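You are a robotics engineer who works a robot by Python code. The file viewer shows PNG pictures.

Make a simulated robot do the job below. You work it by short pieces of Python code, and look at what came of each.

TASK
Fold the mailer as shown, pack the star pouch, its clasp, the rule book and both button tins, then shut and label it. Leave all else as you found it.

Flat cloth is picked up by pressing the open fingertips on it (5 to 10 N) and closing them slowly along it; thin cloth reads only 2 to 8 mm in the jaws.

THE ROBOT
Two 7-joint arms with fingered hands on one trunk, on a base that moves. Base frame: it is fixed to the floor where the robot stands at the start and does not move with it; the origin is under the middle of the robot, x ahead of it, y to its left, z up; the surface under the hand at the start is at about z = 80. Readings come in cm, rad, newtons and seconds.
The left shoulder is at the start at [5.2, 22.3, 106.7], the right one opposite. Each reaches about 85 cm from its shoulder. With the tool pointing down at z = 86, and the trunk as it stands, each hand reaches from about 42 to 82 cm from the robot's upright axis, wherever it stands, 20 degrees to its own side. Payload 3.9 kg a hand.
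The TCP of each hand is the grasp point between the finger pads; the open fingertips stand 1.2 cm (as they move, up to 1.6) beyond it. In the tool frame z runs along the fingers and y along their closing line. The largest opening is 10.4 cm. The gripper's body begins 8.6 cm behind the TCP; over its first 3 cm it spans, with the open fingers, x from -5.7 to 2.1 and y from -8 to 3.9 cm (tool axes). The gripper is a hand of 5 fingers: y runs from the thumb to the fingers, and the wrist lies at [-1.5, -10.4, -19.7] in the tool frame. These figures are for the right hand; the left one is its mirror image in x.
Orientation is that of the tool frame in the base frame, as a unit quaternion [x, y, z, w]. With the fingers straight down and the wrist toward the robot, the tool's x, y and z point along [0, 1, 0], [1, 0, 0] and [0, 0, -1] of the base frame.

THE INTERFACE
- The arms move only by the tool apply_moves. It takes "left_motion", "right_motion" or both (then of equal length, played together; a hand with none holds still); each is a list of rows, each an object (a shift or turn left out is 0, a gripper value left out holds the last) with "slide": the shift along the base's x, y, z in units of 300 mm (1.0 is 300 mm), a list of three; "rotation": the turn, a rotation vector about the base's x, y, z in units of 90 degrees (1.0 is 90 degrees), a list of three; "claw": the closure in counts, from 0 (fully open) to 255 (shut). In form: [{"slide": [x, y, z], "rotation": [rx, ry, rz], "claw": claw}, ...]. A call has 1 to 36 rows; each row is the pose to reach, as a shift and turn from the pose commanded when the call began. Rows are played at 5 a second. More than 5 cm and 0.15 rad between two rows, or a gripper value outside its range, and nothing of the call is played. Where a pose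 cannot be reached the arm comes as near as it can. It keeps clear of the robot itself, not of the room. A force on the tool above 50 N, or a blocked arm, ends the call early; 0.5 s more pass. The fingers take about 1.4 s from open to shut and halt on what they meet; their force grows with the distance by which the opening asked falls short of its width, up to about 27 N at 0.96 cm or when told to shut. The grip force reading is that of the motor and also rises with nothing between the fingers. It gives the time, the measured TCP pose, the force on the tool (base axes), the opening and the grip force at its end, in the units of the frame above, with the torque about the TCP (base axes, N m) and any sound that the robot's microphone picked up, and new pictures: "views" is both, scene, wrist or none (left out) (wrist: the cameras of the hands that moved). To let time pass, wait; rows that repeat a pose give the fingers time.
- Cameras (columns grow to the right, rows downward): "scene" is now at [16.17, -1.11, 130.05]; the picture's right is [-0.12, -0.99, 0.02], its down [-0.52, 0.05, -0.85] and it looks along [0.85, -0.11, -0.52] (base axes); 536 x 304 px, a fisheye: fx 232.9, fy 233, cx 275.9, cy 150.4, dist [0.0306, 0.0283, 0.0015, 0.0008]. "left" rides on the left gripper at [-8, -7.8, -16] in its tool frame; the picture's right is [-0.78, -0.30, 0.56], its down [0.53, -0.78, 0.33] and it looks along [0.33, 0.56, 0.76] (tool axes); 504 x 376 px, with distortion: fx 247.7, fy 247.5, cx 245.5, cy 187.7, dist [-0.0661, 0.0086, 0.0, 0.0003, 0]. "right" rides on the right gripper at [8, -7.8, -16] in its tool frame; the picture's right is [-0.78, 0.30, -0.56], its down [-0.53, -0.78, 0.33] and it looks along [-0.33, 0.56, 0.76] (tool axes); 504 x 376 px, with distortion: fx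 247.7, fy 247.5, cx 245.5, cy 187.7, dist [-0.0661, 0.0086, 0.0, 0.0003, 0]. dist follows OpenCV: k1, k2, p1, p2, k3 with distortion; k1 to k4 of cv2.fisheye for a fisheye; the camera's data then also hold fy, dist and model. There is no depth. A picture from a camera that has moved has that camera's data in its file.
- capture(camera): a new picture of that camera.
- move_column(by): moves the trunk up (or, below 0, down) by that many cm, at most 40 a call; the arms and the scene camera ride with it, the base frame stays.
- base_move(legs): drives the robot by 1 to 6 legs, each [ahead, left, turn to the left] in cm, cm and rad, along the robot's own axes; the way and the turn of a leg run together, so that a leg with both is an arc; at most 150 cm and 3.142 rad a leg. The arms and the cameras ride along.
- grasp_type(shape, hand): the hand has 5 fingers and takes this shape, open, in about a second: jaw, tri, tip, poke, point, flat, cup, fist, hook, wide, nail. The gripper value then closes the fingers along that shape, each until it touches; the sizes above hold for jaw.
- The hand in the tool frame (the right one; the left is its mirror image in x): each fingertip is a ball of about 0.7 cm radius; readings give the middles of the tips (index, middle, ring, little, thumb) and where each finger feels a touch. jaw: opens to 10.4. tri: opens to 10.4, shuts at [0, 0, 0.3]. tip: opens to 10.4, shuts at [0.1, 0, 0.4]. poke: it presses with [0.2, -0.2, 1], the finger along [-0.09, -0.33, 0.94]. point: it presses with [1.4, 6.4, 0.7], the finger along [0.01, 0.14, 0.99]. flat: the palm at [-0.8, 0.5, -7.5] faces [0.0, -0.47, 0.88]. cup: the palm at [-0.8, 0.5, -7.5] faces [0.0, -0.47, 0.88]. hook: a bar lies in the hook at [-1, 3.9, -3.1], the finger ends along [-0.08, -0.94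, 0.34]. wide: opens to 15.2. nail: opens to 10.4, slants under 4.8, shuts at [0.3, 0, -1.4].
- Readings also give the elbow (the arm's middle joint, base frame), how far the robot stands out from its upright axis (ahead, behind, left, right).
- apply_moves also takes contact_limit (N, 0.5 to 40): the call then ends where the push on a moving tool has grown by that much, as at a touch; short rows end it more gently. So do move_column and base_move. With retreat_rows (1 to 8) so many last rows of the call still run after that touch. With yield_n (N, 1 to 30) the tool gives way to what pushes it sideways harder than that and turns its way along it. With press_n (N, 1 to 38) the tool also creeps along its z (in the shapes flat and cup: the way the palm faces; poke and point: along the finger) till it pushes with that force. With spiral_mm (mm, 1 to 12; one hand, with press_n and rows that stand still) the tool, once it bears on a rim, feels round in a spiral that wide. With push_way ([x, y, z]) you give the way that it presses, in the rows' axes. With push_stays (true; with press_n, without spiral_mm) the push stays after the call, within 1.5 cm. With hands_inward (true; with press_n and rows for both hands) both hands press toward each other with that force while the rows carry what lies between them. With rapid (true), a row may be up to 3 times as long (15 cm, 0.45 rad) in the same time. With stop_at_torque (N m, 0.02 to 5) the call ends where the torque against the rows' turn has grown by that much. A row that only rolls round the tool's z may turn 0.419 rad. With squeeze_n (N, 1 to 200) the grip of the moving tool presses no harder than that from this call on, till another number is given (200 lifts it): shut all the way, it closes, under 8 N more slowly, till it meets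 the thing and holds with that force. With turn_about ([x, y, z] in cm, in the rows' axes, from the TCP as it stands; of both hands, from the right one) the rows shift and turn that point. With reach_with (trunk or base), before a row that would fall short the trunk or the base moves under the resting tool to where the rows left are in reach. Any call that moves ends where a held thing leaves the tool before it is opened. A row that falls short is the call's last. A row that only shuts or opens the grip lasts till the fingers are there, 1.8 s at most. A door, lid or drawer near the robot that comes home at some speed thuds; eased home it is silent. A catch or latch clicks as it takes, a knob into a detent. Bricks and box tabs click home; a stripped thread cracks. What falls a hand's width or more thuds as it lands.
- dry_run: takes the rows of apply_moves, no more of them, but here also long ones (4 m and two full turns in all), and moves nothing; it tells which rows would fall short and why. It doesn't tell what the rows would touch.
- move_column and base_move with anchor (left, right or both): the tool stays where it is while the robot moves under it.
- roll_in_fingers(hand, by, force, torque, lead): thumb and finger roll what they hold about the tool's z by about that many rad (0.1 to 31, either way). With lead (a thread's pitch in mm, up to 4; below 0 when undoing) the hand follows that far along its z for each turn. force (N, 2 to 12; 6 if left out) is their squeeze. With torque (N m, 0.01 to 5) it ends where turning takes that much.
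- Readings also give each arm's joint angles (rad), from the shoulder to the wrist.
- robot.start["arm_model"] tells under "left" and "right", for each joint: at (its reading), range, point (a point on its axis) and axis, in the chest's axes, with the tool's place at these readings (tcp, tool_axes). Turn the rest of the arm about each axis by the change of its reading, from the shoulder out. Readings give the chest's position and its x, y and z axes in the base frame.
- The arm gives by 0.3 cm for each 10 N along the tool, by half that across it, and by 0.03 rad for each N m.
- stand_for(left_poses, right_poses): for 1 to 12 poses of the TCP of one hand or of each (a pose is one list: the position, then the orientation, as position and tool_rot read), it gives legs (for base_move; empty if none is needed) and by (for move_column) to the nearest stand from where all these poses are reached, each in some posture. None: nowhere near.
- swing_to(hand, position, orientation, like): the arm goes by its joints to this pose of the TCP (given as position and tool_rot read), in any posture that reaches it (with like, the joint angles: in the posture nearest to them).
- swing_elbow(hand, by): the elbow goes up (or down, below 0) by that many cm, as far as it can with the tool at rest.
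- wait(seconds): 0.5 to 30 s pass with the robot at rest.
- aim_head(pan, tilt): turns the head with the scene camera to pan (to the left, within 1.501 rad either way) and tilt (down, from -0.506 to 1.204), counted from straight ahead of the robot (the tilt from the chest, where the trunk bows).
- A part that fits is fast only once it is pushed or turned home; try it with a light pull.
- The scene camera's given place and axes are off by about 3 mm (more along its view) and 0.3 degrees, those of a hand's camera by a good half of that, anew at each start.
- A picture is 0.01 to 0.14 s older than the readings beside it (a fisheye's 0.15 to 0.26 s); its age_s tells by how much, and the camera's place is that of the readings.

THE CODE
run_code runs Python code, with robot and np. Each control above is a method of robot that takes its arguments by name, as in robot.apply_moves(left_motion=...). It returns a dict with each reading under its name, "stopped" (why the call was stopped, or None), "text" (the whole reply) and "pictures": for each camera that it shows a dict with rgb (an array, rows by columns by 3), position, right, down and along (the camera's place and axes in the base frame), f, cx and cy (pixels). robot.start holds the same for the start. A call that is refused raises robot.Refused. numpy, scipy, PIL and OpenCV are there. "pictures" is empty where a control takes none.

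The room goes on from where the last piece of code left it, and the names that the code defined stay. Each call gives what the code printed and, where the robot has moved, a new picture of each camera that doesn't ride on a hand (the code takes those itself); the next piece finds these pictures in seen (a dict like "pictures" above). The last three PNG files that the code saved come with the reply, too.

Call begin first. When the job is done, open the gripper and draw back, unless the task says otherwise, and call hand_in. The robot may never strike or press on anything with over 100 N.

Request:
begin()

```text
The code runs in /workdir/runs/start0.
time_s: 0.0
left_position: [46.38, 16.78, 93.18]
left_tool_rot: [0.707, 0.707, -0.001, -0.002]
left_contact_force: [-0.9, -0.6, -0.2]
left_wrist_torque: [0.02, -0.02, -0.02]
left_finger_gap: 10.37
left_gripper_force: 0.0
left_shape: jaw
left_fingertips: [[-0.62, 5.76, 0.33], [1.14, 5.86, 0.34], [2.79, 6.0, 0.0], [4.22, 5.65, -1.85], [0.02, -5.84, 0.21]]
left_joint angles: [1.15, 0.623, -0.648, 2.229, 0.798, -2.011, 0.965]
left_elbow: [29.03, 40.11, 93.49]
right_position: [55.11, -29.14, 98.39]
right_tool_rot: [0.707, 0.707, 0.0, 0.0]
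right_contact_force: [0.0, 0.3, 0.4]
right_wrist_torque: [-0.02, 0.02, 0.01]
right_finger_gap: 10.37
right_gripper_force: 0.1
right_shape: jaw
right_fingertips: [[0.65, 5.79, 0.38], [-1.06, 5.9, 0.47], [-2.84, 5.96, -0.04], [-4.31, 5.75, -1.92], [-0.02, -5.93, 0.16]]
right_joint angles: [1.145, 0.546, -0.216, 1.822, 0.653, -2.009, 0.346]
right_elbow: [29.92, -39.17, 92.82]
trunk travel left (down, up): [-18.9, 20.2]
robot x, y, heading: [0.0, -0.0, -0.002]
stands out: [62.8, 41.8, 48.1, 46.3]
chest position: [1.45, -0.05, 107.1]
chest axes: [[0.989, 0.0, -0.1477], [0.0, 1.0, 0.0003], [0.1477, -0.0003, 0.989]]
head pan, tilt: [-0.117, 0.403]
at 0 s; pictures: scene
```

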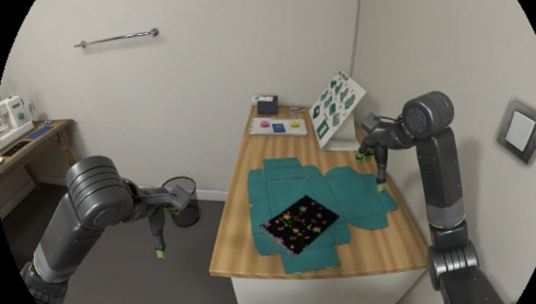

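```python
from PIL import Image
import cv2, json
print(robot.start.keys())
print({k:(v if k!='rgb' else v.shape) for k,v in robot.start['pictures']['scene'].items()})
def save(p,name,s=2,crop=None):
    im=Image.fromarray(p['rgb'] if isinstance(p,dict) else p)
    if crop: im=im.crop(crop)
    im=im.resize((int(im.width*s),int(im.height*s)),Image.LANCZOS)
    im.save(name)
save(robot.start['pictures']['scene'],'s.png',4,(190,50,450,300))
r=robot.capture(camera='right'); print(r.keys()); save(r['pictures']['right'],'r.png',2)
print({k:(v if k!='rgb' else v.shape) for k,v in r['pictures']['right'].items()})
l=robot.capture(camera='left'); save(l['pictures']['left'],'l.png',2)
print(robot.start['arm_model'])
```

```text
dict_keys(['stopped', 'text', 'time_s', 'left_position', 'left_tool_rot', 'left_contact_force', 'left_wrist_torque', 'left_finger_gap', 'left_gripper_force', 'left_shape', 'left_fingertips', 'left_joint angles', 'left_elbow', 'right_position', 'right_tool_rot', 'right_contact_force', 'right_wrist_torque', 'right_finger_gap', 'right_gripper_force', 'right_shape', 'right_fingertips', 'right_joint angles', 'right_elbow', 'trunk travel left (down, up)', 'robot x, y, heading', 'stands out', 'chest position', 'chest axes', 'head pan, tilt', 'pictures', 'arm_model'])
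{'position': array([ 16.17,  -1.11, 130.05]), 'right': array([-0.1157, -0.9931,  0.017 ]), 'down': array([-0.521 ,  0.0461, -0.8523]), 'along': array([ 0.8457, -0.1074, -0.5227]), 'f': 232.9, 'cx': 275.9, 'cy': 150.4, 'fy': 233.0, 'dist': array([0.0306, 0.0283, 0.0015, 0.0008]), 'model': 'fisheye', 'age_s': 0.19, 'rgb': (304, 536, 3)}
dict_keys(['stopped', 'text', 'taken', 'pictures'])
{'position': array([ 47.39, -21.16, 114.36]), 'right': array([ 0.2968, -0.7769,  0.5553]), 'down': array([-0.7774, -0.5343, -0.332 ]), 'along': array([ 0.5546, -0.3331, -0.7626]), 'f': 247.7, 'cx': 245.5, 'cy': 187.7, 'fy': 247.5, 'dist': array([-0.0661,  0.0086,  0.    ,  0.0003,  0.    ]), 'model': 'radial', 'age_s': 0.04, 'rgb': (376, 504, 3)}
{'left': {'at': [1.15035, 0.62256, -0.64682, 2.22913, 0.79692, -2.01149, 0.96587], 'range': [[-1.15192, 2.96706], [-0.40143, 2.56563], [-2.56563, 2.56563], [0.03491, 2.51327], [-2.86234, 2.86234], [-2.00713, 2.00713], [-3.00197, 3.00197]], 'point': [[3.78, 15.38, 0.04], [3.78, 22.33, 0.03], [11.07, 28.06, -3.21], [29.39, 40.45, -9.61], [31.9, 33.58, -2.97], [33.05, 18.28, 10.72], [36.98, 18.28, 6.87]], 'axis': [[0.0, -1.0, 0.0003], [0.4063, 0.0002, 0.9137], [-0.7423, -0.583, 0.3302], [0.1803, -0.6485, -0.7396], [-0.0563, 0.7439, -0.666], [-0.5762, -0.5689, -0.5868], [-0.7135, 0.0, 0.7007]], 'slides': [False, False, False, False, False, False, False], 'tcp': [46.3, 16.78, -7.24], 'tool_axes': [[-0.0002, 1.0, -0.0002], [0.989, 0.0002, 0.1481], [0.1481, -0.0001, -0.989]]}, 'right': {'at': [1.14406, 0.54576, -0.21642, 1.8223, 0.6524, -2.00852, 0.34575], 'range': [[-1.15192, 2.96706], [-0.40143, 2.56563], [-2.56563, 2.56563], [0.03491, 2.51327], [-2.86234, 2.86234], [-2.00713, 2.00713], [-3.00197, 3.00197]], 'point': [[3.78, -15.33, 0.04], [3.78, -22.28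, 0.05], [11.43, -27.38, -3.41], [30.3, -38.92, -9.8], [34.91, -36.86, -1.3], [40.96, -30.54, 17.31], [44.89, -30.54, 13.45]], 'axis': [[0.0, -1.0, 0.0003], [-0.412, -0.0002, -0.9112], [0.7788, -0.5191, -0.352], [-0.3735, -0.8347, 0.4047], [0.2944, 0.3071, 0.905], [0.2373, -0.9408, 0.2421], [0.7137, -0.0002, -0.7004]], 'slides': [False, False, False, False, False, False, False], 'tcp': [54.22, -29.05, -0.65], 'tool_axes': [[0.0001, 1.0, -0.0002], [0.9889, -0.0001, 0.1485], [0.1485, -0.0002, -0.9889]]}}
at 0 s; pictures: s.png, r.png, l.png
```

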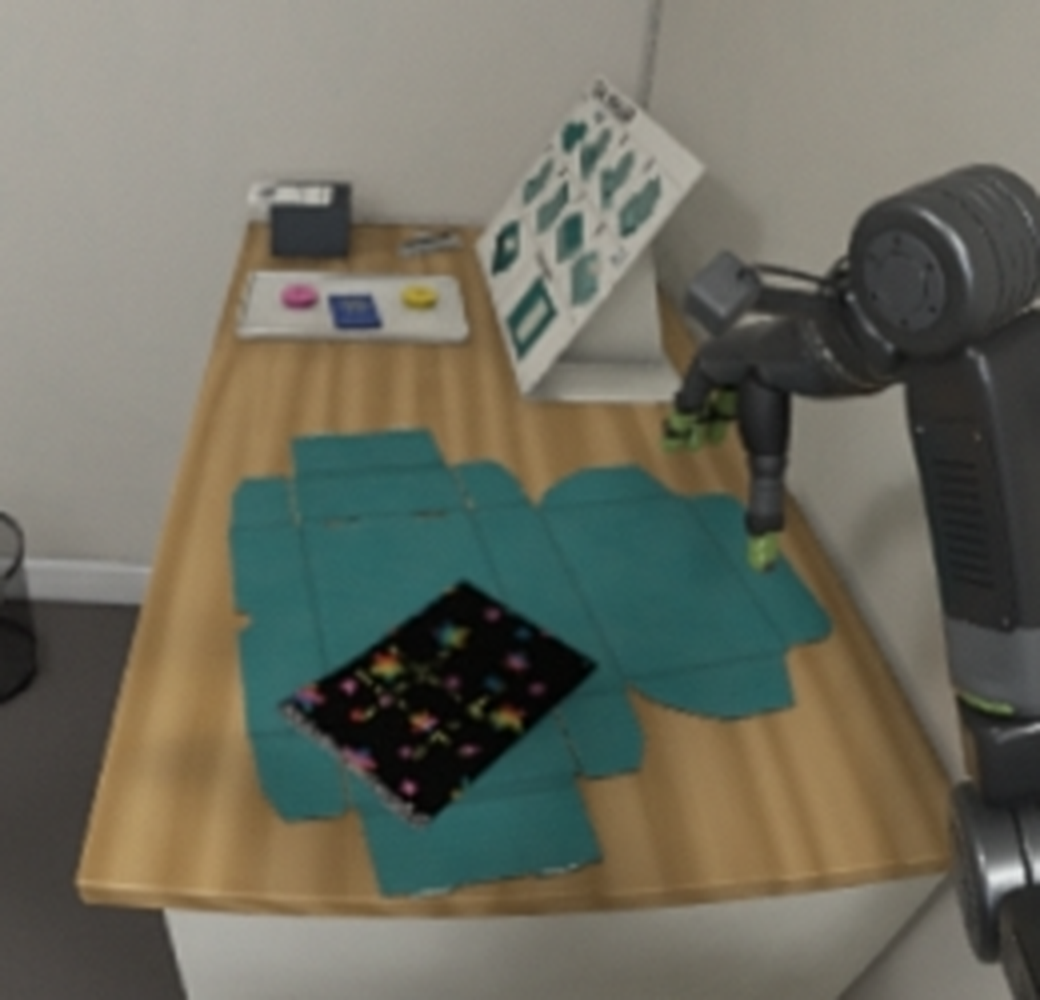

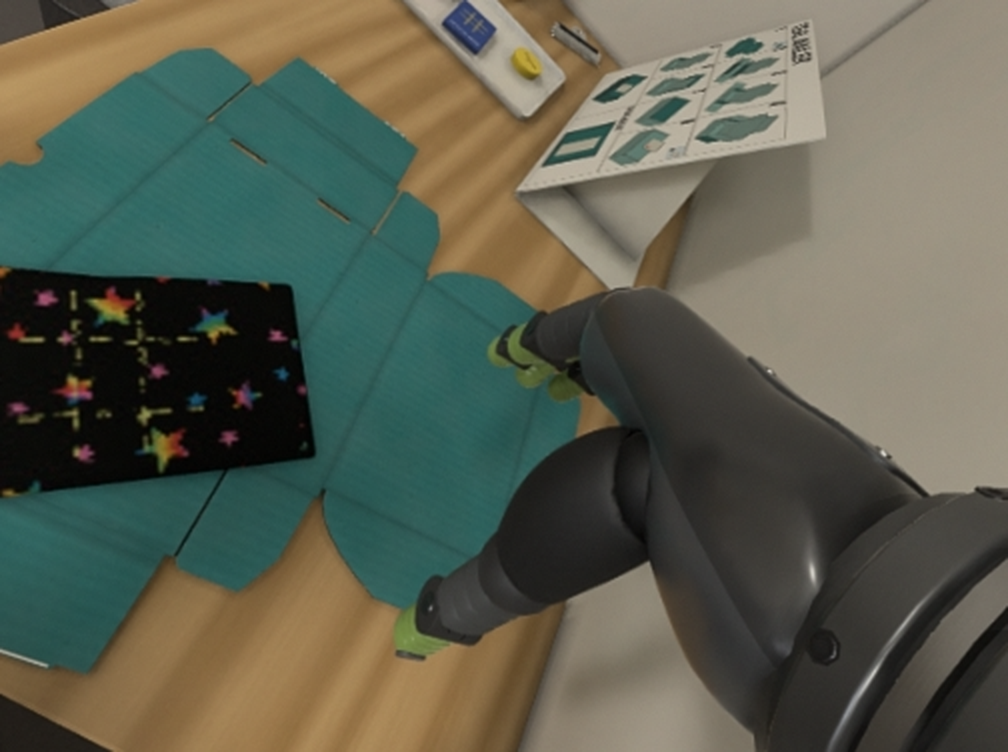

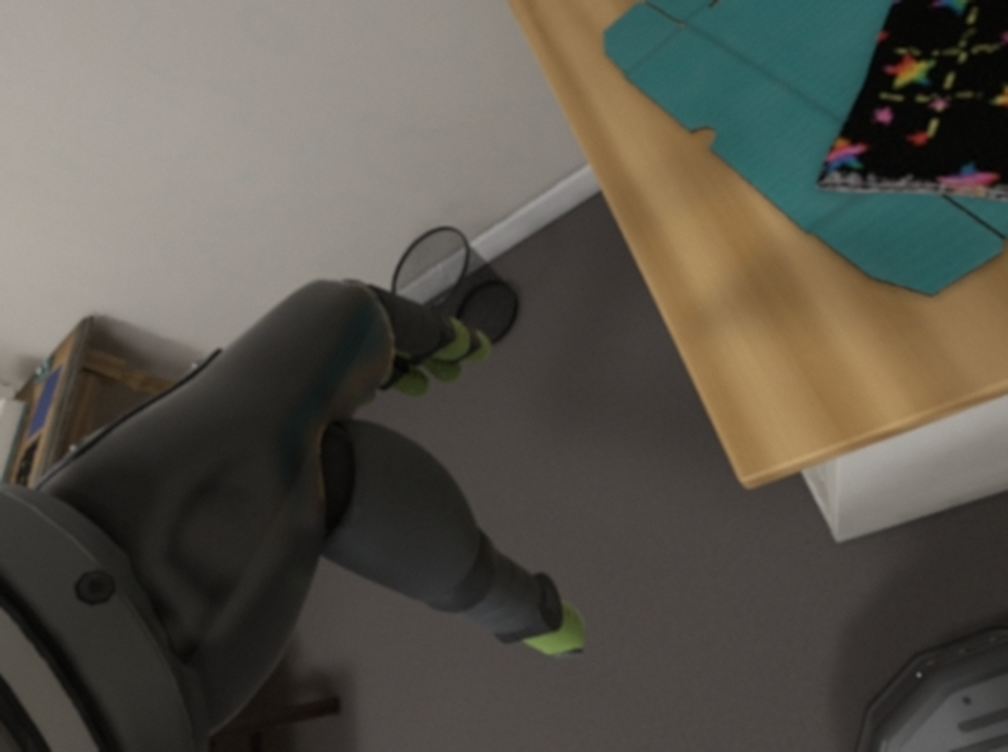

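```python
import time
from scipy.spatial.transform import Rotation as Rot
from PIL import ImageDraw
np.set_printoptions(precision=2,suppress=True,linewidth=150)
def proj(p,P):
    P=np.asarray(P,float); d=P-p['position']
    x=d@p['right']; y=d@p['down']; z=d@p['along']
    k=p['dist']
    if p['model']=='fisheye':
        r=np.hypot(x,y); th=np.arctan2(r,z)
        td=th*(1+k[0]*th**2+k[1]*th**4+k[2]*th**6+k[3]*th**8)
        s=td/np.maximum(r,1e-9); u=x*s; v=y*s
        bad=th>1.5
    else:
        zz=np.maximum(z,1e-6); a=x/zz; b=y/zz; r2=a*a+b*b
        f=1+k[0]*r2+k[1]*r2**2+k[4]*r2**3
        u=a*f+2*k[2]*a*b+k[3]*(r2+2*a*a); v=b*f+k[2]*(r2+2*b*b)+2*k[3]*a*b
        bad=(z<=0)|(r2>4)
    U=np.stack([p['cx']+p['f']*u,p['cy']+p['fy']*v],-1)
    U=np.where(np.asarray(bad)[...,None],-1e4,U)
    return U
def ray(p,uv):
    K=np.array([[p['f'],0,p['cx']],[0,p['fy'],p['cy']],[0,0,1]])
    pts=np.array(uv,float).reshape(-1,1,2)
    if p['model']=='fisheye':
        a=(pts[:,0,0]-p['cx'])/p['f']; b=(pts[:,0,1]-p['cy'])/p['fy']; td=np.hypot(a,b); th=td.copy(); k=p['dist']
        for _ in range(30):
            th=td/(1+k[0]*th**2+k[1]*th**4+k[2]*th**6+k[3]*th**8)
        s=np.sin(th)/np.maximum(td,1e-9); c=np.stack([a*s,b*s,np.cos(th)],-1)
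    else:
        n=cv2.undistortPointsIter(pts,K,np.array(p['dist']),None,None,(3,50,1e-9)).reshape(-1,2)
        c=np.c_[n,np.ones(len(n))]
    d=c@np.array([p['right'],p['down'],p['along']]); d/=np.linalg.norm(d,axis=1)[:,None]
    return d
def onz(p,uv,z=80):
    d=ray(p,uv); t=(z-p['position'][2])/d[:,2]
    return (p['position']+d*t[:,None]).squeeze()
def tri(*pairs):
    A=np.zeros((3,3));b=np.zeros(3);L=[]
    for p,uv in pairs:
        d=ray(p,uv)[0]; M=np.eye(3)-np.outer(d,d); A+=M; b+=M@p['position']; L.append((M,p['position']))
    X=np.linalg.solve(A,b)
    return X,[round(float(np.linalg.norm(M@(X-o))),2) for M,o in L]
def ortho(p,name,xr,yr,z=80,s=12,grid=5,gain=1.0):
    # picture: up = +x, left = +y
    xs=xr[1]-(np.arange(int((xr[1]-xr[0])*s))+.5)/s; ys=yr[1]-(np.arange(int((yr[1]-yr[0])*s))+.5)/s
    Y,X=np.meshgrid(ys,xs); U=proj(p,np.stack([X,Y,np.full_like(X,z)],-1)).astype(np.float32)
    im=cv2.remap(p['rgb'],U[...,0],U[...,1],cv2.INTER_CUBIC)
    im=np.clip(im.astype(float)*gain,0,255).astype(np.uint8)
    I=Image.fromarray(im); D=ImageDraw.Draw(I)
    if grid:
        for x in np.arange(np.ceil(xr[0]/grid)*grid,xr[1],grid):
            D.text((2,(xr[1]-x)*s-5),'%g'%x,fill=(255,255,0))
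            for y in np.arange(np.ceil(yr[0]/grid)*grid,yr[1],grid):
                u=(yr[1]-y)*s; v=(xr[1]-x)*s
                D.line([u-3,v,u+3,v],fill=(255,0,0)); D.line([u,v-3,u,v+3],fill=(255,0,0))
        for y in np.arange(np.ceil(yr[0]/grid)*grid,yr[1],grid):
            D.text(((yr[1]-y)*s-8,2),'%g'%y,fill=(255,255,0))
    if name: I.save(name)
    return im
S0=robot.start['pictures']['scene']; R0=r['pictures']['right']; L0=l['pictures']['left']
ortho(S0,'s.png',(30,160),(-60,15),s=8,grid=10)
ortho(R0,'r.png',(30,110),(-60,15),s=13);
```

```text
at 0 s; pictures: s.png, r.png
```

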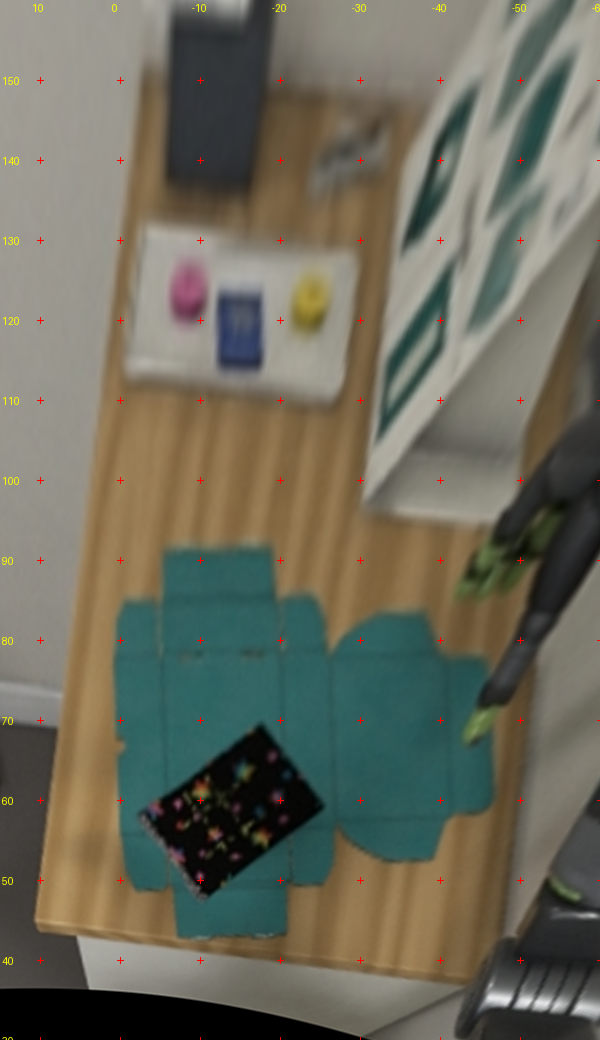

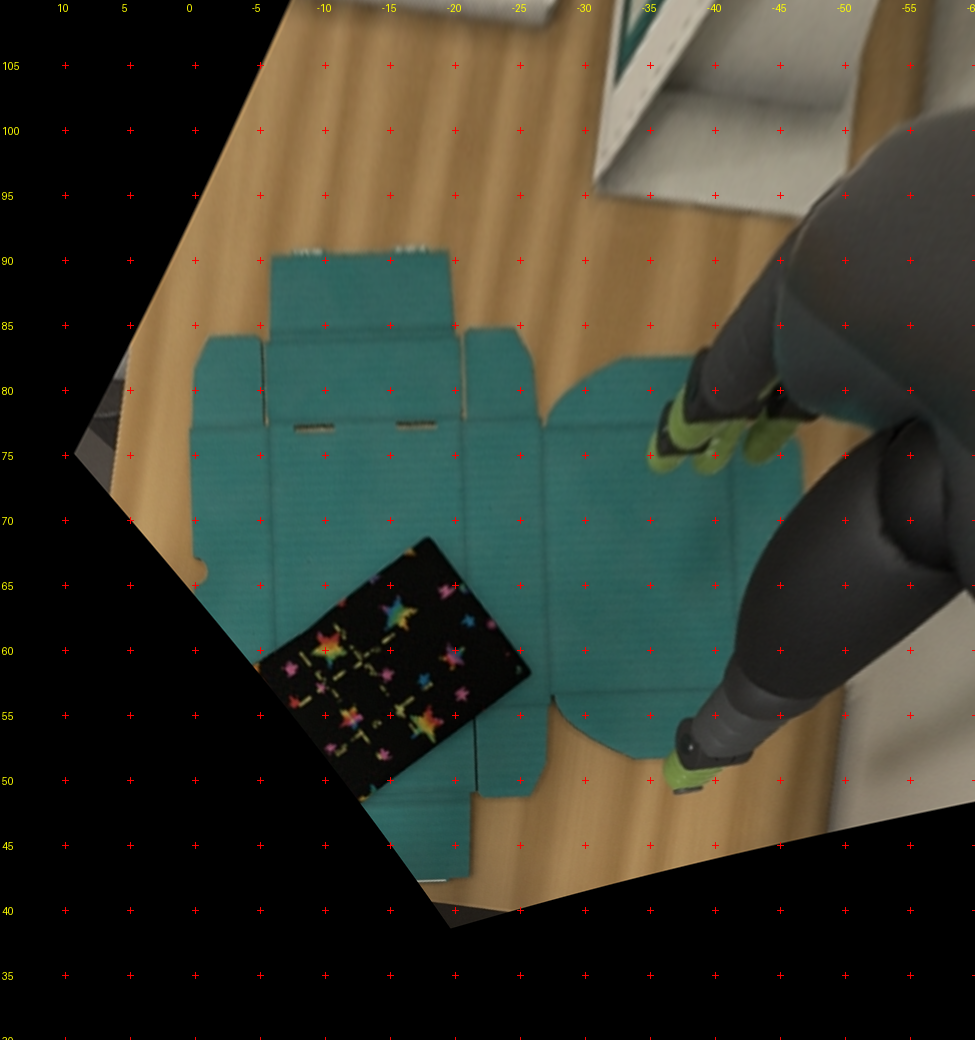

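```python
a=robot.aim_head(pan=0.7,tilt=0.7); P1=a['pictures']['scene']; save(P1,'a.png',2)
b=robot.aim_head(pan=1.45,tilt=0.6); P2=b['pictures']['scene']; save(P2,'b.png',2)
c=robot.aim_head(pan=-1.2,tilt=0.6); P3=c['pictures']['scene']; save(P3,'c.png',2)
print(c['text'])
```

```text
time_s: 5.8
left_position: [46.38, 16.77, 93.17]
left_tool_rot: [0.707, 0.707, -0.001, -0.002]
left_contact_force: [0.5, -0.8, -0.8]
left_wrist_torque: [0.01, 0.01, 0.0]
left_finger_gap: 10.37
left_gripper_force: 0.0
left_shape: jaw
left_fingertips: [[-0.62, 5.76, 0.33], [1.14, 5.86, 0.34], [2.79, 6.0, 0.0], [4.22, 5.65, -1.85], [0.02, -5.84, 0.21]]
left_joint angles: [1.15, 0.621, -0.648, 2.229, 0.798, -2.012, 0.965]
left_elbow: [29.03, 40.11, 93.49]
right_position: [55.12, -29.16, 98.37]
right_tool_rot: [0.707, 0.707, 0.0, 0.0]
right_contact_force: [-0.4, -0.5, -0.5]
right_wrist_torque: [-0.01, 0.0, 0.01]
right_finger_gap: 10.37
right_gripper_force: 0.0
right_shape: jaw
right_fingertips: [[0.65, 5.79, 0.38], [-1.06, 5.9, 0.47], [-2.84, 5.96, -0.04], [-4.31, 5.75, -1.92], [-0.02, -5.93, 0.16]]
right_joint angles: [1.143, 0.546, -0.216, 1.82, 0.653, -2.009, 0.346]
right_elbow: [29.92, -39.17, 92.82]
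trunk travel left (down, up): [-18.9, 20.2]
robot x, y, heading: [0.0, -0.0, -0.002]
stands out: [62.8, 41.8, 48.1, 46.3]
chest position: [1.45, -0.05, 107.1]
chest axes: [[0.989, 0.0001, -0.1476], [0.0, 1.0, 0.0003], [0.1476, -0.0003, 0.989]]
head pan, tilt: [-1.199, 0.6]
at 6 s; pictures: scene, a.png, b.png, c.png
```

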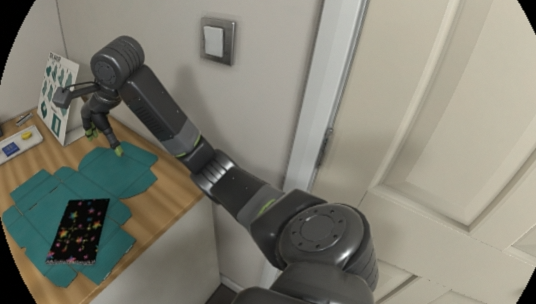

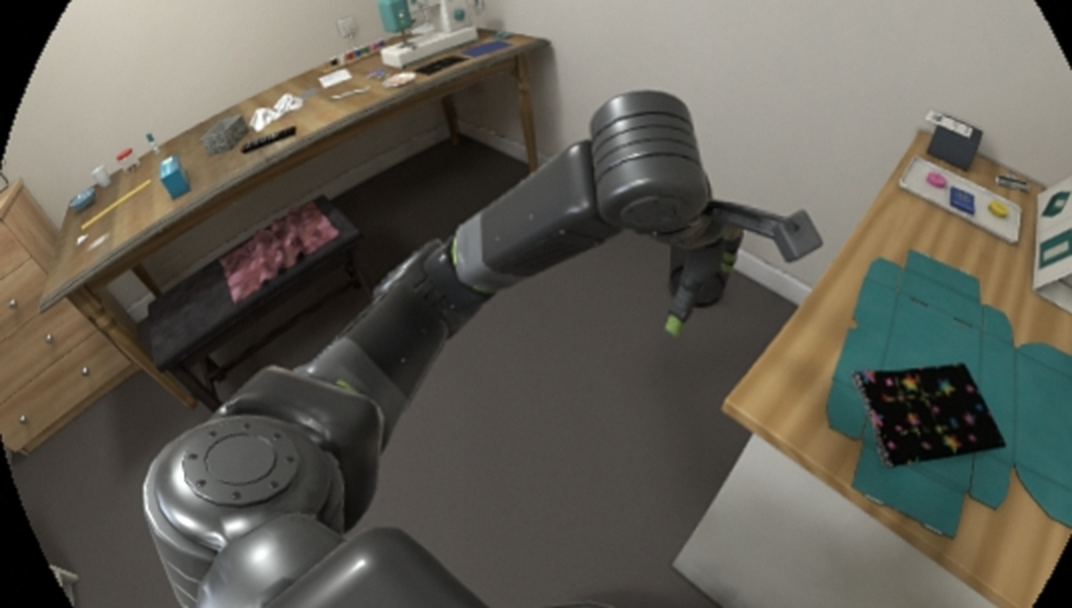

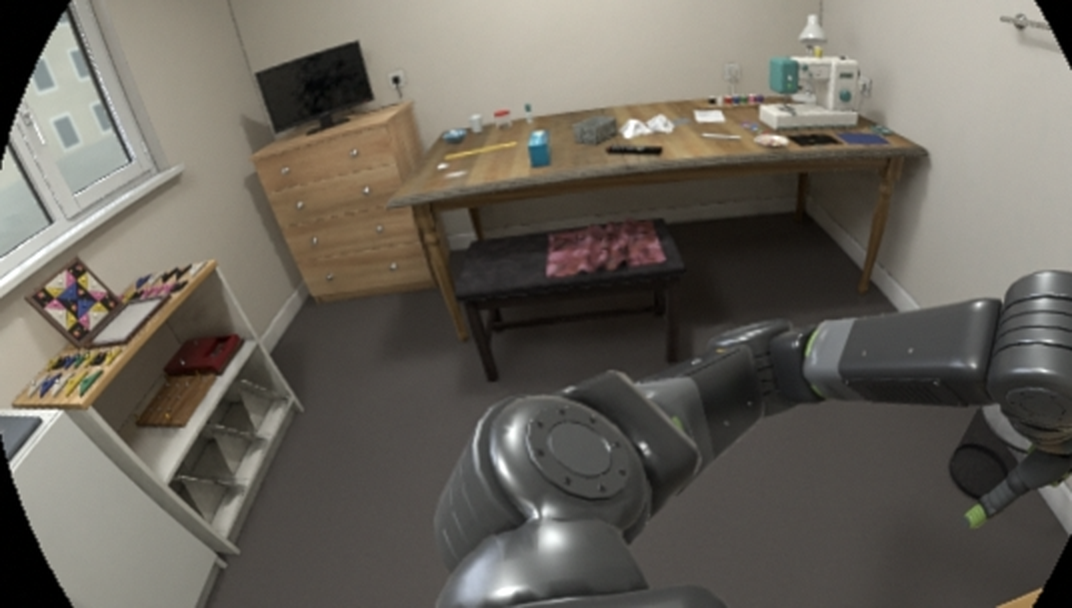

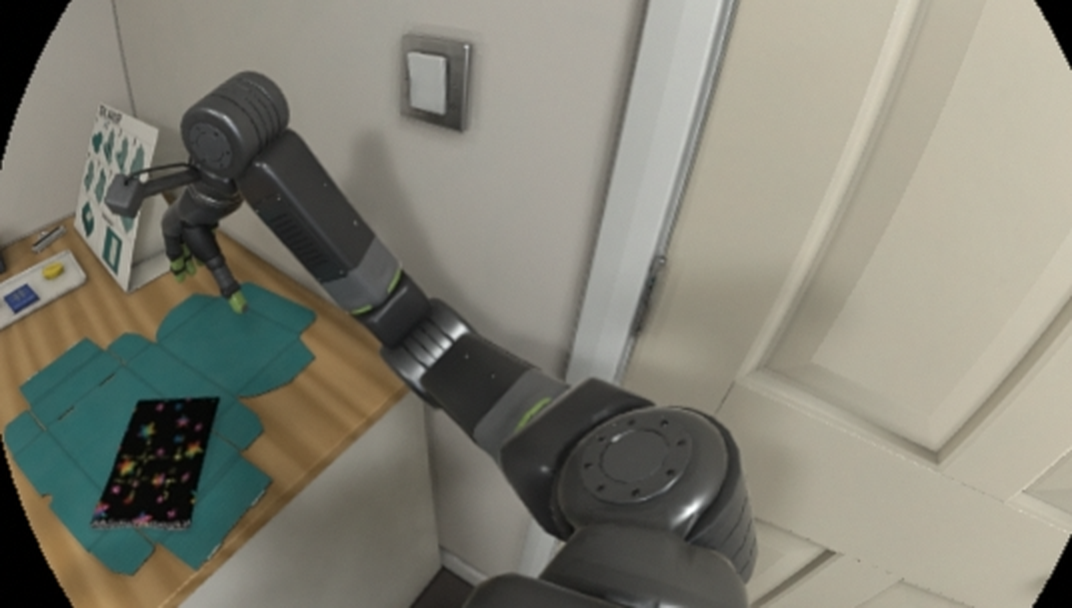

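```python
print('bench legs',onz(P2,[(492/2,380/2),(672/2,360/2)],0))
print('table leg',onz(P2,[(465/2,340/2),(865/2,290/2)],0))
print('bin',onz(P2,[(975/2,470/2)],0), onz(S0,[(185,215)],0))
print('cabinet corner',onz(P1,[(675/2,565/2)],0), onz(L0,[(838/2,540/2)],0))
print('wall',onz(P1,[(800/2,305/2)],0),onz(P2,[(910/2,310/2)],0))
print('shelf',onz(P2,[(303/2,410/2),(237/2,552/2)],0))
print('counter corner',tri((L0,(748/2,483/2)),(P1,(725/2,402/2))), tri((L0,(748/2,483/2)),(S0,(190+80/4,50+880/4))))
ortho(P2,'a.png',(-100,200),(-20,250),z=0,s=3,grid=20)
ortho(P1,'b.png',(-100,200),(-20,250),z=0,s=3,grid=20);
```

```text
bench legs [[-19.2  146.55   0.  ]
 [ 53.09 137.55   0.  ]]
table leg [[-31.31 176.     0.  ]
 [160.01 152.59   0.  ]]
bin [136.11  51.9    0.  ] [138.85  52.41   0.  ]
cabinet corner [44.22  5.21 -0.  ] [44.35  4.52  0.  ]
wall [151.3   12.38   0.  ] [171.93 131.72   0.  ]
shelf [[-106.87  147.16    0.  ]
 [-116.48   78.22    0.  ]]
counter corner (array([44.26, 10.03, 80.03]), [0.4, 0.4]) (array([43.83,  9.7 , 82.13]), [0.16, 0.16])
at 6 s; pictures: a.png, b.png
```

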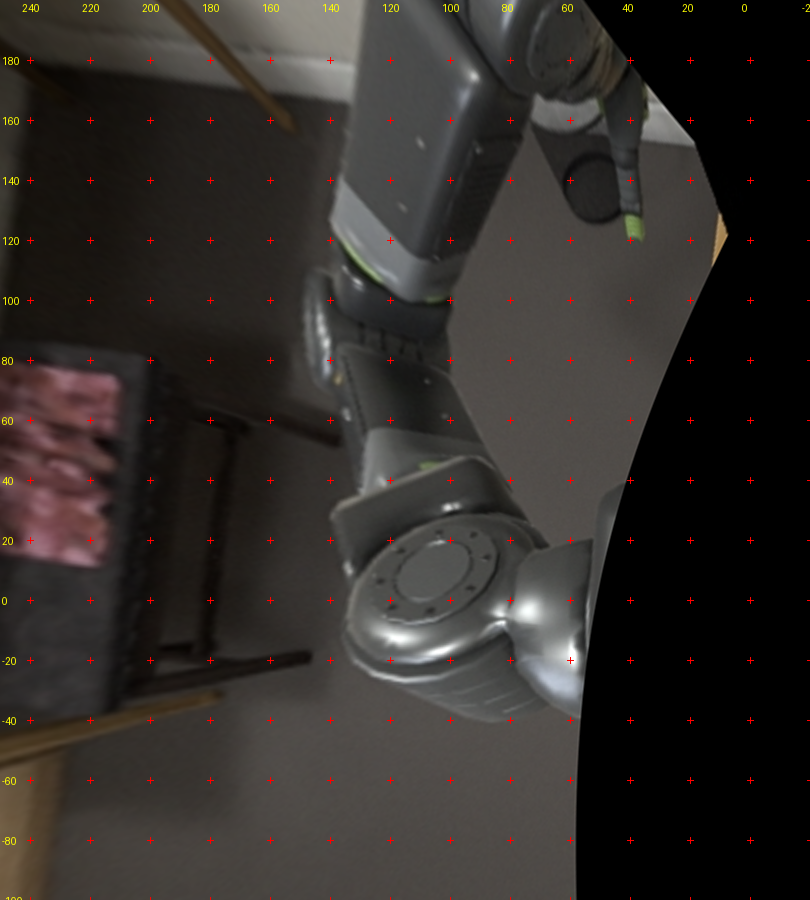

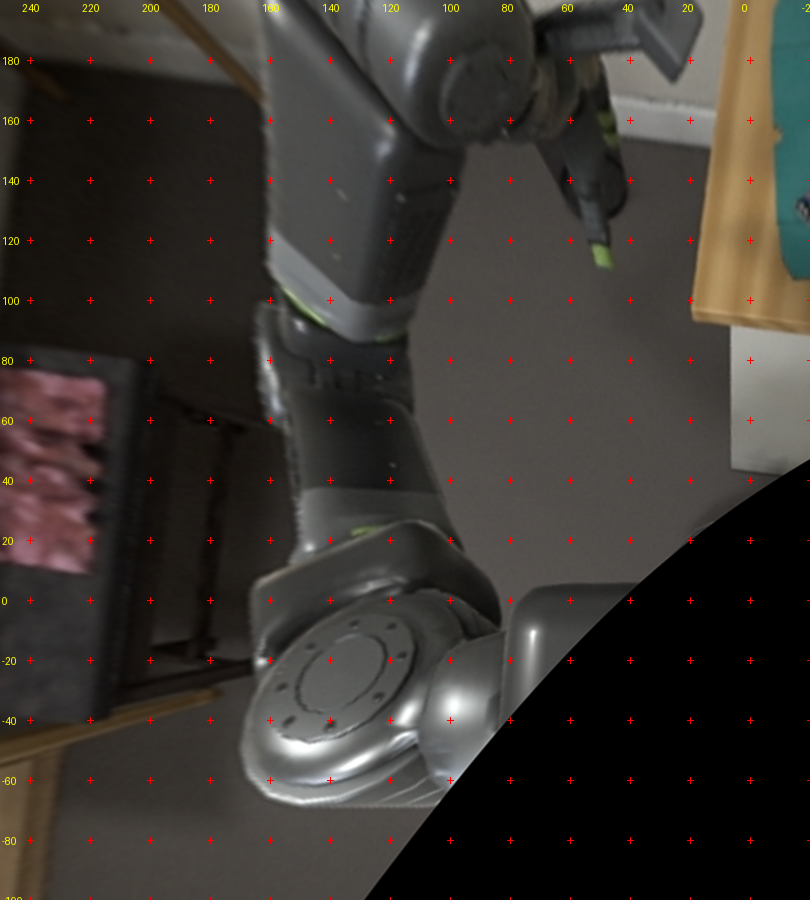

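```python
ST=dict(c)
def upd(r):
    global ST
    for k,v in r.items():
        if k not in('pictures',): ST[k]=v
    return r
def pos(h): return np.array(ST[h+'_position'],float)
def rot(h): return Rot.from_quat(ST[h+'_tool_rot'])
def brief(r,hs=('left','right')):
    s='t=%.1f stopped=%s'%(r.get('time_s',0),r.get('stopped'))
    for h in hs:
        if h+'_position' in r:
            s+='\n %s p=%s q=%s F=%s T=%s gap=%s gf=%s'%(h[0],r[h+'_position'],r[h+'_tool_rot'],r[h+'_contact_force'],r[h+'_wrist_torque'],r[h+'_finger_gap'],r[h+'_gripper_force'])
    known=('time_s','left_position','left_tool_rot','left_contact_force','left_wrist_torque','left_finger_gap','left_gripper_force','left_shape','left_fingertips','left_joint','left_elbow','right_position','right_tool_rot','right_contact_force','right_wrist_torque','right_finger_gap','right_gripper_force','right_shape','right_fingertips','right_joint','right_elbow','trunk travel','robot x','stands out','chest','head pan')
    for ln in r['text'].split('\n'):
        if ln.strip() and not ln.startswith(known): s+='\n  # '+ln
    print(s)
r=upd(robot.apply_moves(left_motion=[{'slide':[0,0,4*i/300*10/4*1.2]} for i in range(1,4)],right_motion=[{'slide':[0,0,0.04*i]} for i in range(1,4)]))
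brief(r)
upd(robot.aim_head(pan=0,tilt=0.6))
r=upd(robot.base_move(legs=[[0,68,0],[70,0,0]])); brief(r); print(r['robot x, y, heading'])
```

```text
t=7.6 stopped=None
 l p=[46.33, 16.96, 96.79] q=[0.707, 0.707, -0.001, -0.002] F=[0.5, 0.5, -0.8] T=[-0.04, -0.02, 0.0] gap=10.37 gf=0.1
 r p=[55.06, -29.07, 102.24] q=[0.707, 0.707, 0.0, 0.0] F=[-0.4, 0.3, -0.1] T=[-0.03, 0.02, 0.01] gap=10.37 gf=0.0
  # left joints allow a turn about the tool's z of: [3.84, -2.269]
  # right joints allow a turn about the tool's z of: [2.269, -1.92]
t=17.1 stopped=None
 l p=[116.12, 83.85, 96.73] q=[0.713, 0.701, 0.0, -0.002] F=[-0.3, -0.1, -0.5] T=[0.01, 0.01, -0.03] gap=10.37 gf=0.1
 r p=[124.13, 37.8, 102.25] q=[0.713, 0.701, 0.0, 0.0] F=[-0.4, -0.9, 0.8] T=[-0.01, 0.0, 0.01] gap=10.37 gf=0.1
[69.77, 67.77, -0.019]
at 17 s; pictures: scene
```

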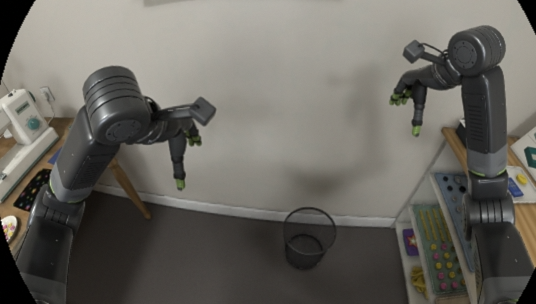

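```python
r=upd(robot.base_move(legs=[[0,0,-1.674]])); brief(r); print(r['robot x, y, heading'])
a=upd(robot.aim_head(pan=0.3,tilt=0.35)); P1=a['pictures']['scene']; save(P1,'a.png',2.5)
```

```text
t=21.4 stopped=None
 l p=[81.47, 20.02, 96.59] q=[0.999, -0.052, 0.0, -0.002] F=[0.2, -0.7, 0.6] T=[0.0, 0.0, 0.03] gap=10.37 gf=0.0
 r p=[35.09, 15.9, 102.24] q=[0.999, -0.051, 0.0, -0.001] F=[0.6, -0.4, -0.1] T=[0.01, 0.01, -0.02] gap=10.37 gf=0.0
[69.73, 68.15, -1.673]
at 23 s; pictures: scene, a.png
```

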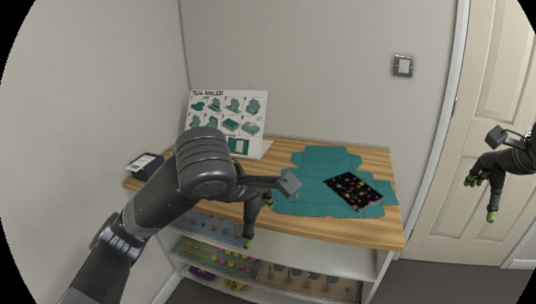

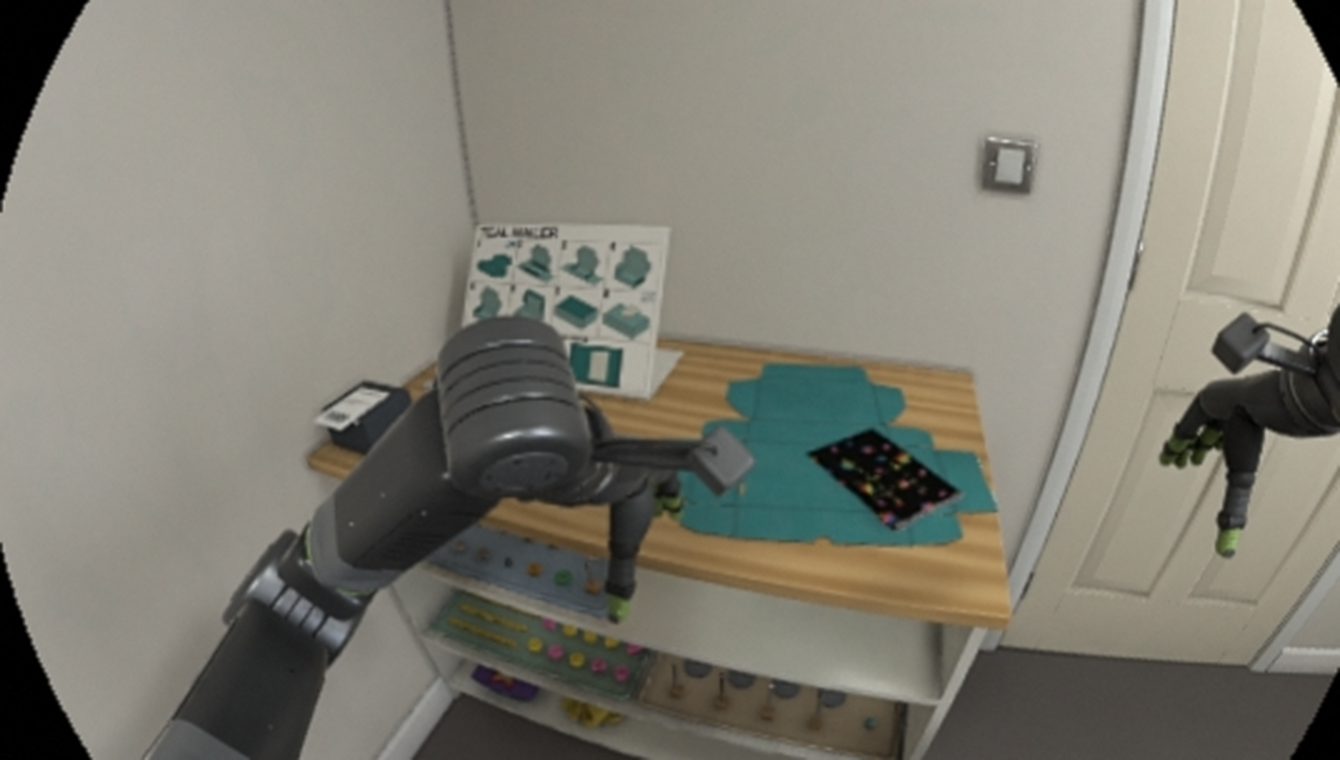

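```python
CMD={}
def sync(h=None):
    for k in ([h] if h else ['left','right']): CMD[k]=(pos(k),rot(k))
sync()
def interp(p0,R0,wps,step=4.0,astep=0.13,c0=None):
    # wps: list of (p,R,claw or None[,nrows]); returns list of (p,R,claw)
    out=[]
    for w in wps:
        p1=p0 if w[0] is None else np.array(w[0],float); R1=R0 if w[1] is None else w[1]; cl=w[2] if len(w)>2 else None
        dv=(R1*R0.inv()).as_rotvec()
        n=max(1,int(np.ceil(np.linalg.norm(p1-p0)/step-1e-6)),int(np.ceil(np.linalg.norm(dv)/astep-1e-6)))
        if len(w)>3: n=max(n,w[3])
        for i in range(1,n+1):
            out.append((p0+(p1-p0)*i/n,Rot.from_rotvec(dv*i/n)*R0,cl))
        p0,R0=p1,R1
    return out
def rows_of(seq,p0,R0):
    rows=[]
    for p,R,cl in seq:
        d={'slide':list(map(float,(p-p0)/30)),'rotation':list(map(float,(R*R0.inv()).as_rotvec()/(np.pi/2)))}
        if cl is not None: d['claw']=int(round(cl))
        rows.append(d)
    return rows
PIC={}
def play(seqs,quiet=False,**kw):
    n=max(len(s) for s in seqs.values())
    seqs={h:list(s)+[(s[-1][0],s[-1][1],None)]*(n-len(s)) for h,s in seqs.items()}
    for i in range(0,n,36):
        args={h+'_motion':rows_of(s[i:i+36],*CMD[h]) for h,s in seqs.items()}
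        r=upd(robot.apply_moves(**args,**kw)); PIC.update(r['pictures'])
        bad=r['stopped'] is not None or any(k in kw for k in('press_n','yield_n'))
        for h,s in seqs.items():
            e=s[i:i+36][-1]
            if bad or np.linalg.norm(pos(h)-e[0])>1.2: sync(h)
            else: CMD[h]=(e[0],e[1])
        if r['stopped'] is not None: break
    if not quiet or r['stopped'] is not None: brief(r,tuple(seqs))
    return r
def mv(h,*wps,step=4.0,astep=0.13,**kw):
    return play({h:interp(*CMD[h],wps,step,astep)},**kw)
def mv2(wl,wr,step=4.0,astep=0.13,**kw):
    return play({'left':interp(*CMD['left'],wl,step,astep),'right':interp(*CMD['right'],wr,step,astep)},**kw)
def dry(h,*wps,pr=True):
    seq=[];p0,R0=CMD[h]
    seq=interp(p0,R0,wps,step=10,astep=0.5)
    r=robot.dry_run(**{h+'_motion':rows_of(seq,p0,R0)})
    if pr: print(h,len(seq),'rows:',r['text'])
    return r
CAM={'left':(np.array([-8,-7.8,-16.]),np.array([[-0.78,-0.30,0.56],[0.53,-0.78,0.33],[0.33,0.56,0.76]])),
     'right':(np.array([8,-7.8,-16.]),np.array([[-0.78,0.30,-0.56],[-0.53,-0.78,0.33],[-0.33,0.56,0.76]]))}
def lookpose(h,campos,target,px=None,Rn=None):
    if px is None: px=(330,140) if h=='left' else (165,140)
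    if Rn is None: Rn=CMD[h][1]
    c,M=CAM[h]; d=np.array([(px[0]-245.5)/247.7,(px[1]-187.7)/247.5,1])@M; d/=np.linalg.norm(d)
    w=np.array(target,float)-campos; w/=np.linalg.norm(w)
    a=Rn.apply(d); ax=np.cross(a,w); ang=np.arctan2(np.linalg.norm(ax),a@w)
    R=Rot.from_rotvec(ax/np.linalg.norm(ax)*ang)*Rn
    return np.array(campos,float)-R.apply(c),R
def cap(cam):
    p=robot.capture(camera=cam)['pictures'][cam]; PIC[cam]=p; return p
def drive(legs,**kw):
    r=upd(robot.base_move(legs=legs,**kw)); sync(); PIC.update(r['pictures']); print('base',r['robot x, y, heading'],r['stopped']); return r
def goto(x,y,hd=None,**kw):
    X,Y,H=ST['robot x, y, heading']; dx,dy=x-X,y-Y
    legs=[[dx*np.cos(H)+dy*np.sin(H),-dx*np.sin(H)+dy*np.cos(H),0]]
    if hd is not None and abs(hd-H)>0.005: legs.append([0,0,hd-H])
    return drive(legs,**kw)
def head(pan,tilt):
    r=upd(robot.aim_head(pan=pan,tilt=tilt)); PIC.update(r['pictures']); return r['pictures']['scene']
def column(by,**kw):
    r=upd(robot.move_column(by=by,**kw)); sync(); print('col',r['chest position'],r['trunk travel left (down, up)'],r['stopped']); return r
print(tri((P1,(670/2.5,228/2.5)),(R0,(826/2,140/2))),tri((P1,(476/2.5,225/2.5)),(R0,(812/2,20/2))),tri((P1,(648/2.5,397/2.5)),(R0,(518/2,191/2))))
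r=goto(76,50)
p,R=lookpose('left',np.array([108,-8,112.]),(113,-40,96)); print(p,R.as_matrix())
dry('left',(p,R));
```

```text
(array([ 94.73, -46.54, 106.03]), [0.09, 0.09]) (array([137.3 , -51.81, 106.24]), [0.29, 0.29]) (array([ 96.49, -31.18,  80.2 ]), [0.33, 0.33])
base [76.19, 49.54, -1.681] None
[119.16 -21.49 103.37] [[ 0.98  0.01  0.2 ]
 [ 0.11 -0.88 -0.47]
 [ 0.17  0.48 -0.86]]
left 4 rows: every row is in reach
left fingertips at the last pose, as now bent (base frame): [[118.6, -26.6, 105.9], [120.3, -26.5, 106.2], [121.9, -26.2, 106.9], [122.9, -24.9, 108.6], [119.0, -16.2, 100.4]]
at 25 s; pictures: scene
```

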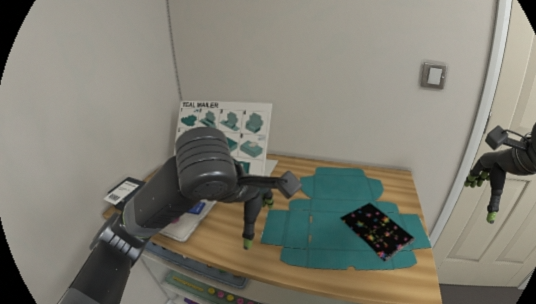

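```python
r=mv('left',(p,R)); print(ST['left_elbow'])
B1=cap('left'); save(B1,'a.png',2.5)
bo=np.array([96.49,-31.18,80.2]); bu=np.array([137.3,-51.81,106.24])-np.array([94.73,-46.54,106.03]); bv=np.array([94.73,-46.54,106.03])-bo
def planeview(p,o,u,v,name,s=30,gain=1.0):
    # o top-left, u to right, v down
    W=int(np.linalg.norm(u)*s);H=int(np.linalg.norm(v)*s)
    A,B=np.meshgrid((np.arange(W)+.5)/W,(np.arange(H)+.5)/H)
    U=proj(p,o+A[...,None]*u+B[...,None]*v).astype(np.float32)
    im=cv2.remap(p['rgb'],U[...,0],U[...,1],cv2.INTER_CUBIC)
    im=np.clip(im.astype(float)*gain,0,255).astype(np.uint8)
    if name: Image.fromarray(im).save(name)
    return im
planeview(B1,bo+bu+bv,-bu,-bv,'b.png');
```

```text
t=27.7 stopped=None
 l p=[118.99, -21.24, 103.46] q=[0.964, 0.033, 0.095, 0.246] F=[0.2, 0.0, 0.4] T=[0.02, -0.01, -0.02] gap=10.37 gf=0.1
  # left joints allow a turn about the tool's z of: [1.571, -2.269]
[124.14, 23.45, 102.15]
at 28 s; pictures: scene, a.png, b.png
```

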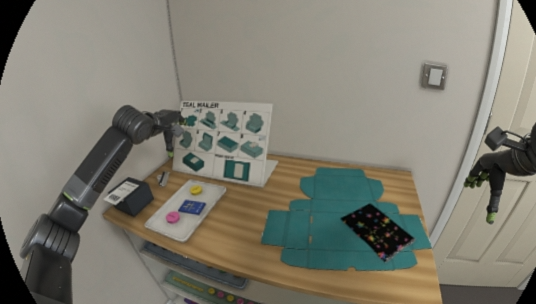

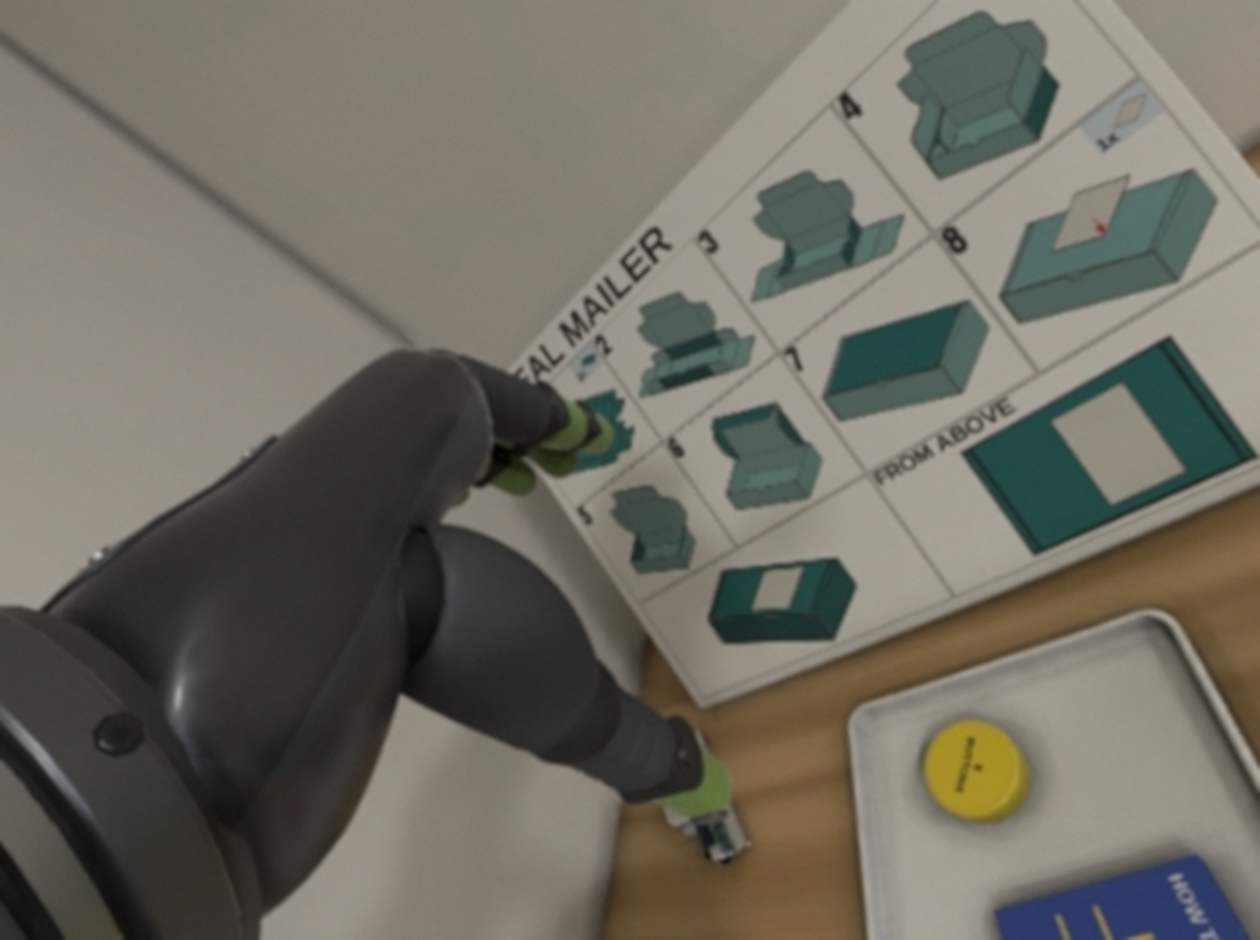

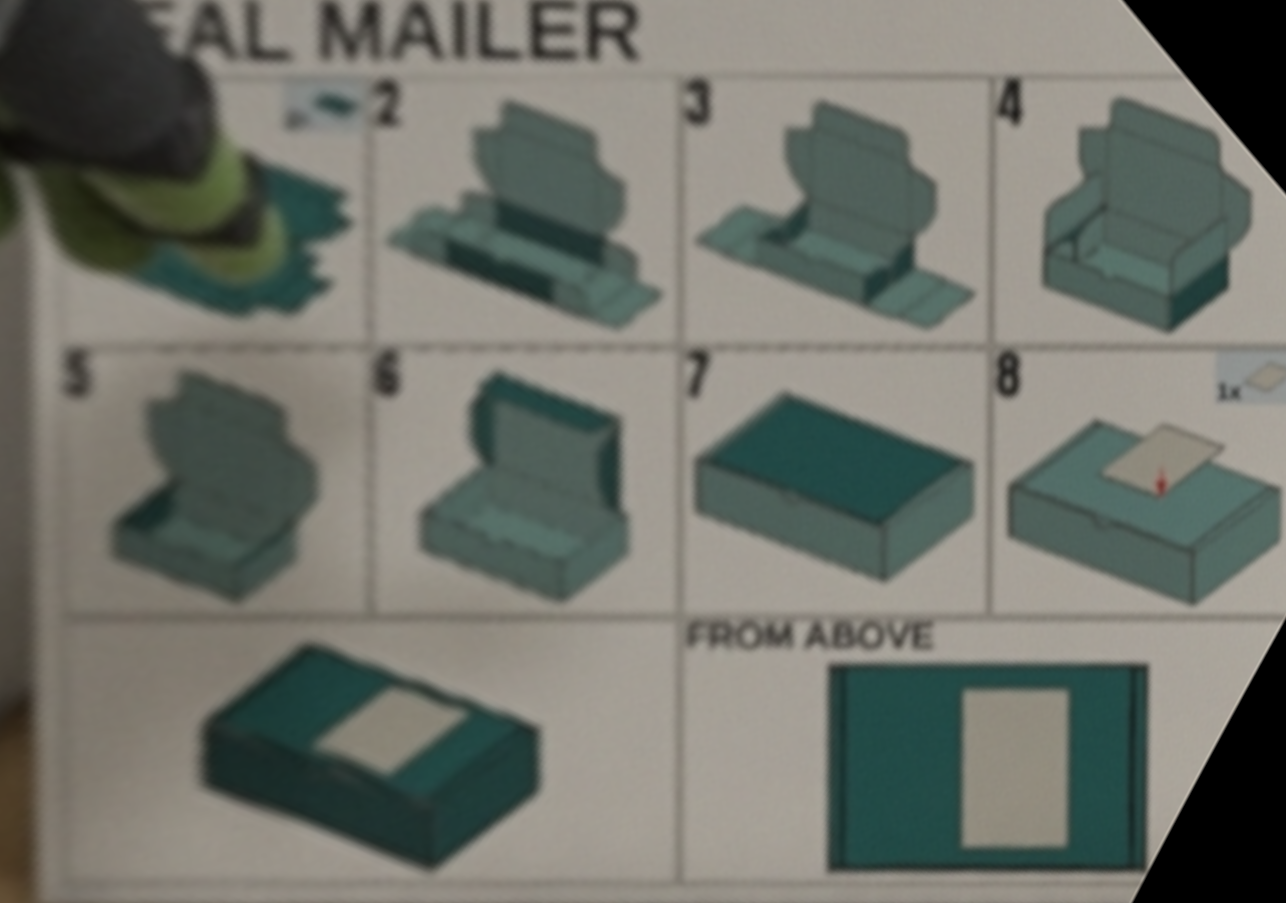

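```python
p,R=lookpose('left',np.array([119,-17,109.]),(120,-43,96),px=(330,150)); print(p)
d=dry('left',(p,R))
```

```text
[128.04 -31.9  100.22]
left 2 rows: every row is in reach
left fingertips at the last pose, as now bent (base frame): [[127.0, -36.8, 103.0], [128.7, -37.0, 103.1], [130.3, -36.8, 103.7], [131.7, -35.6, 105.3], [128.3, -26.7, 97.1]]
at 28 s; pictures: scene
```

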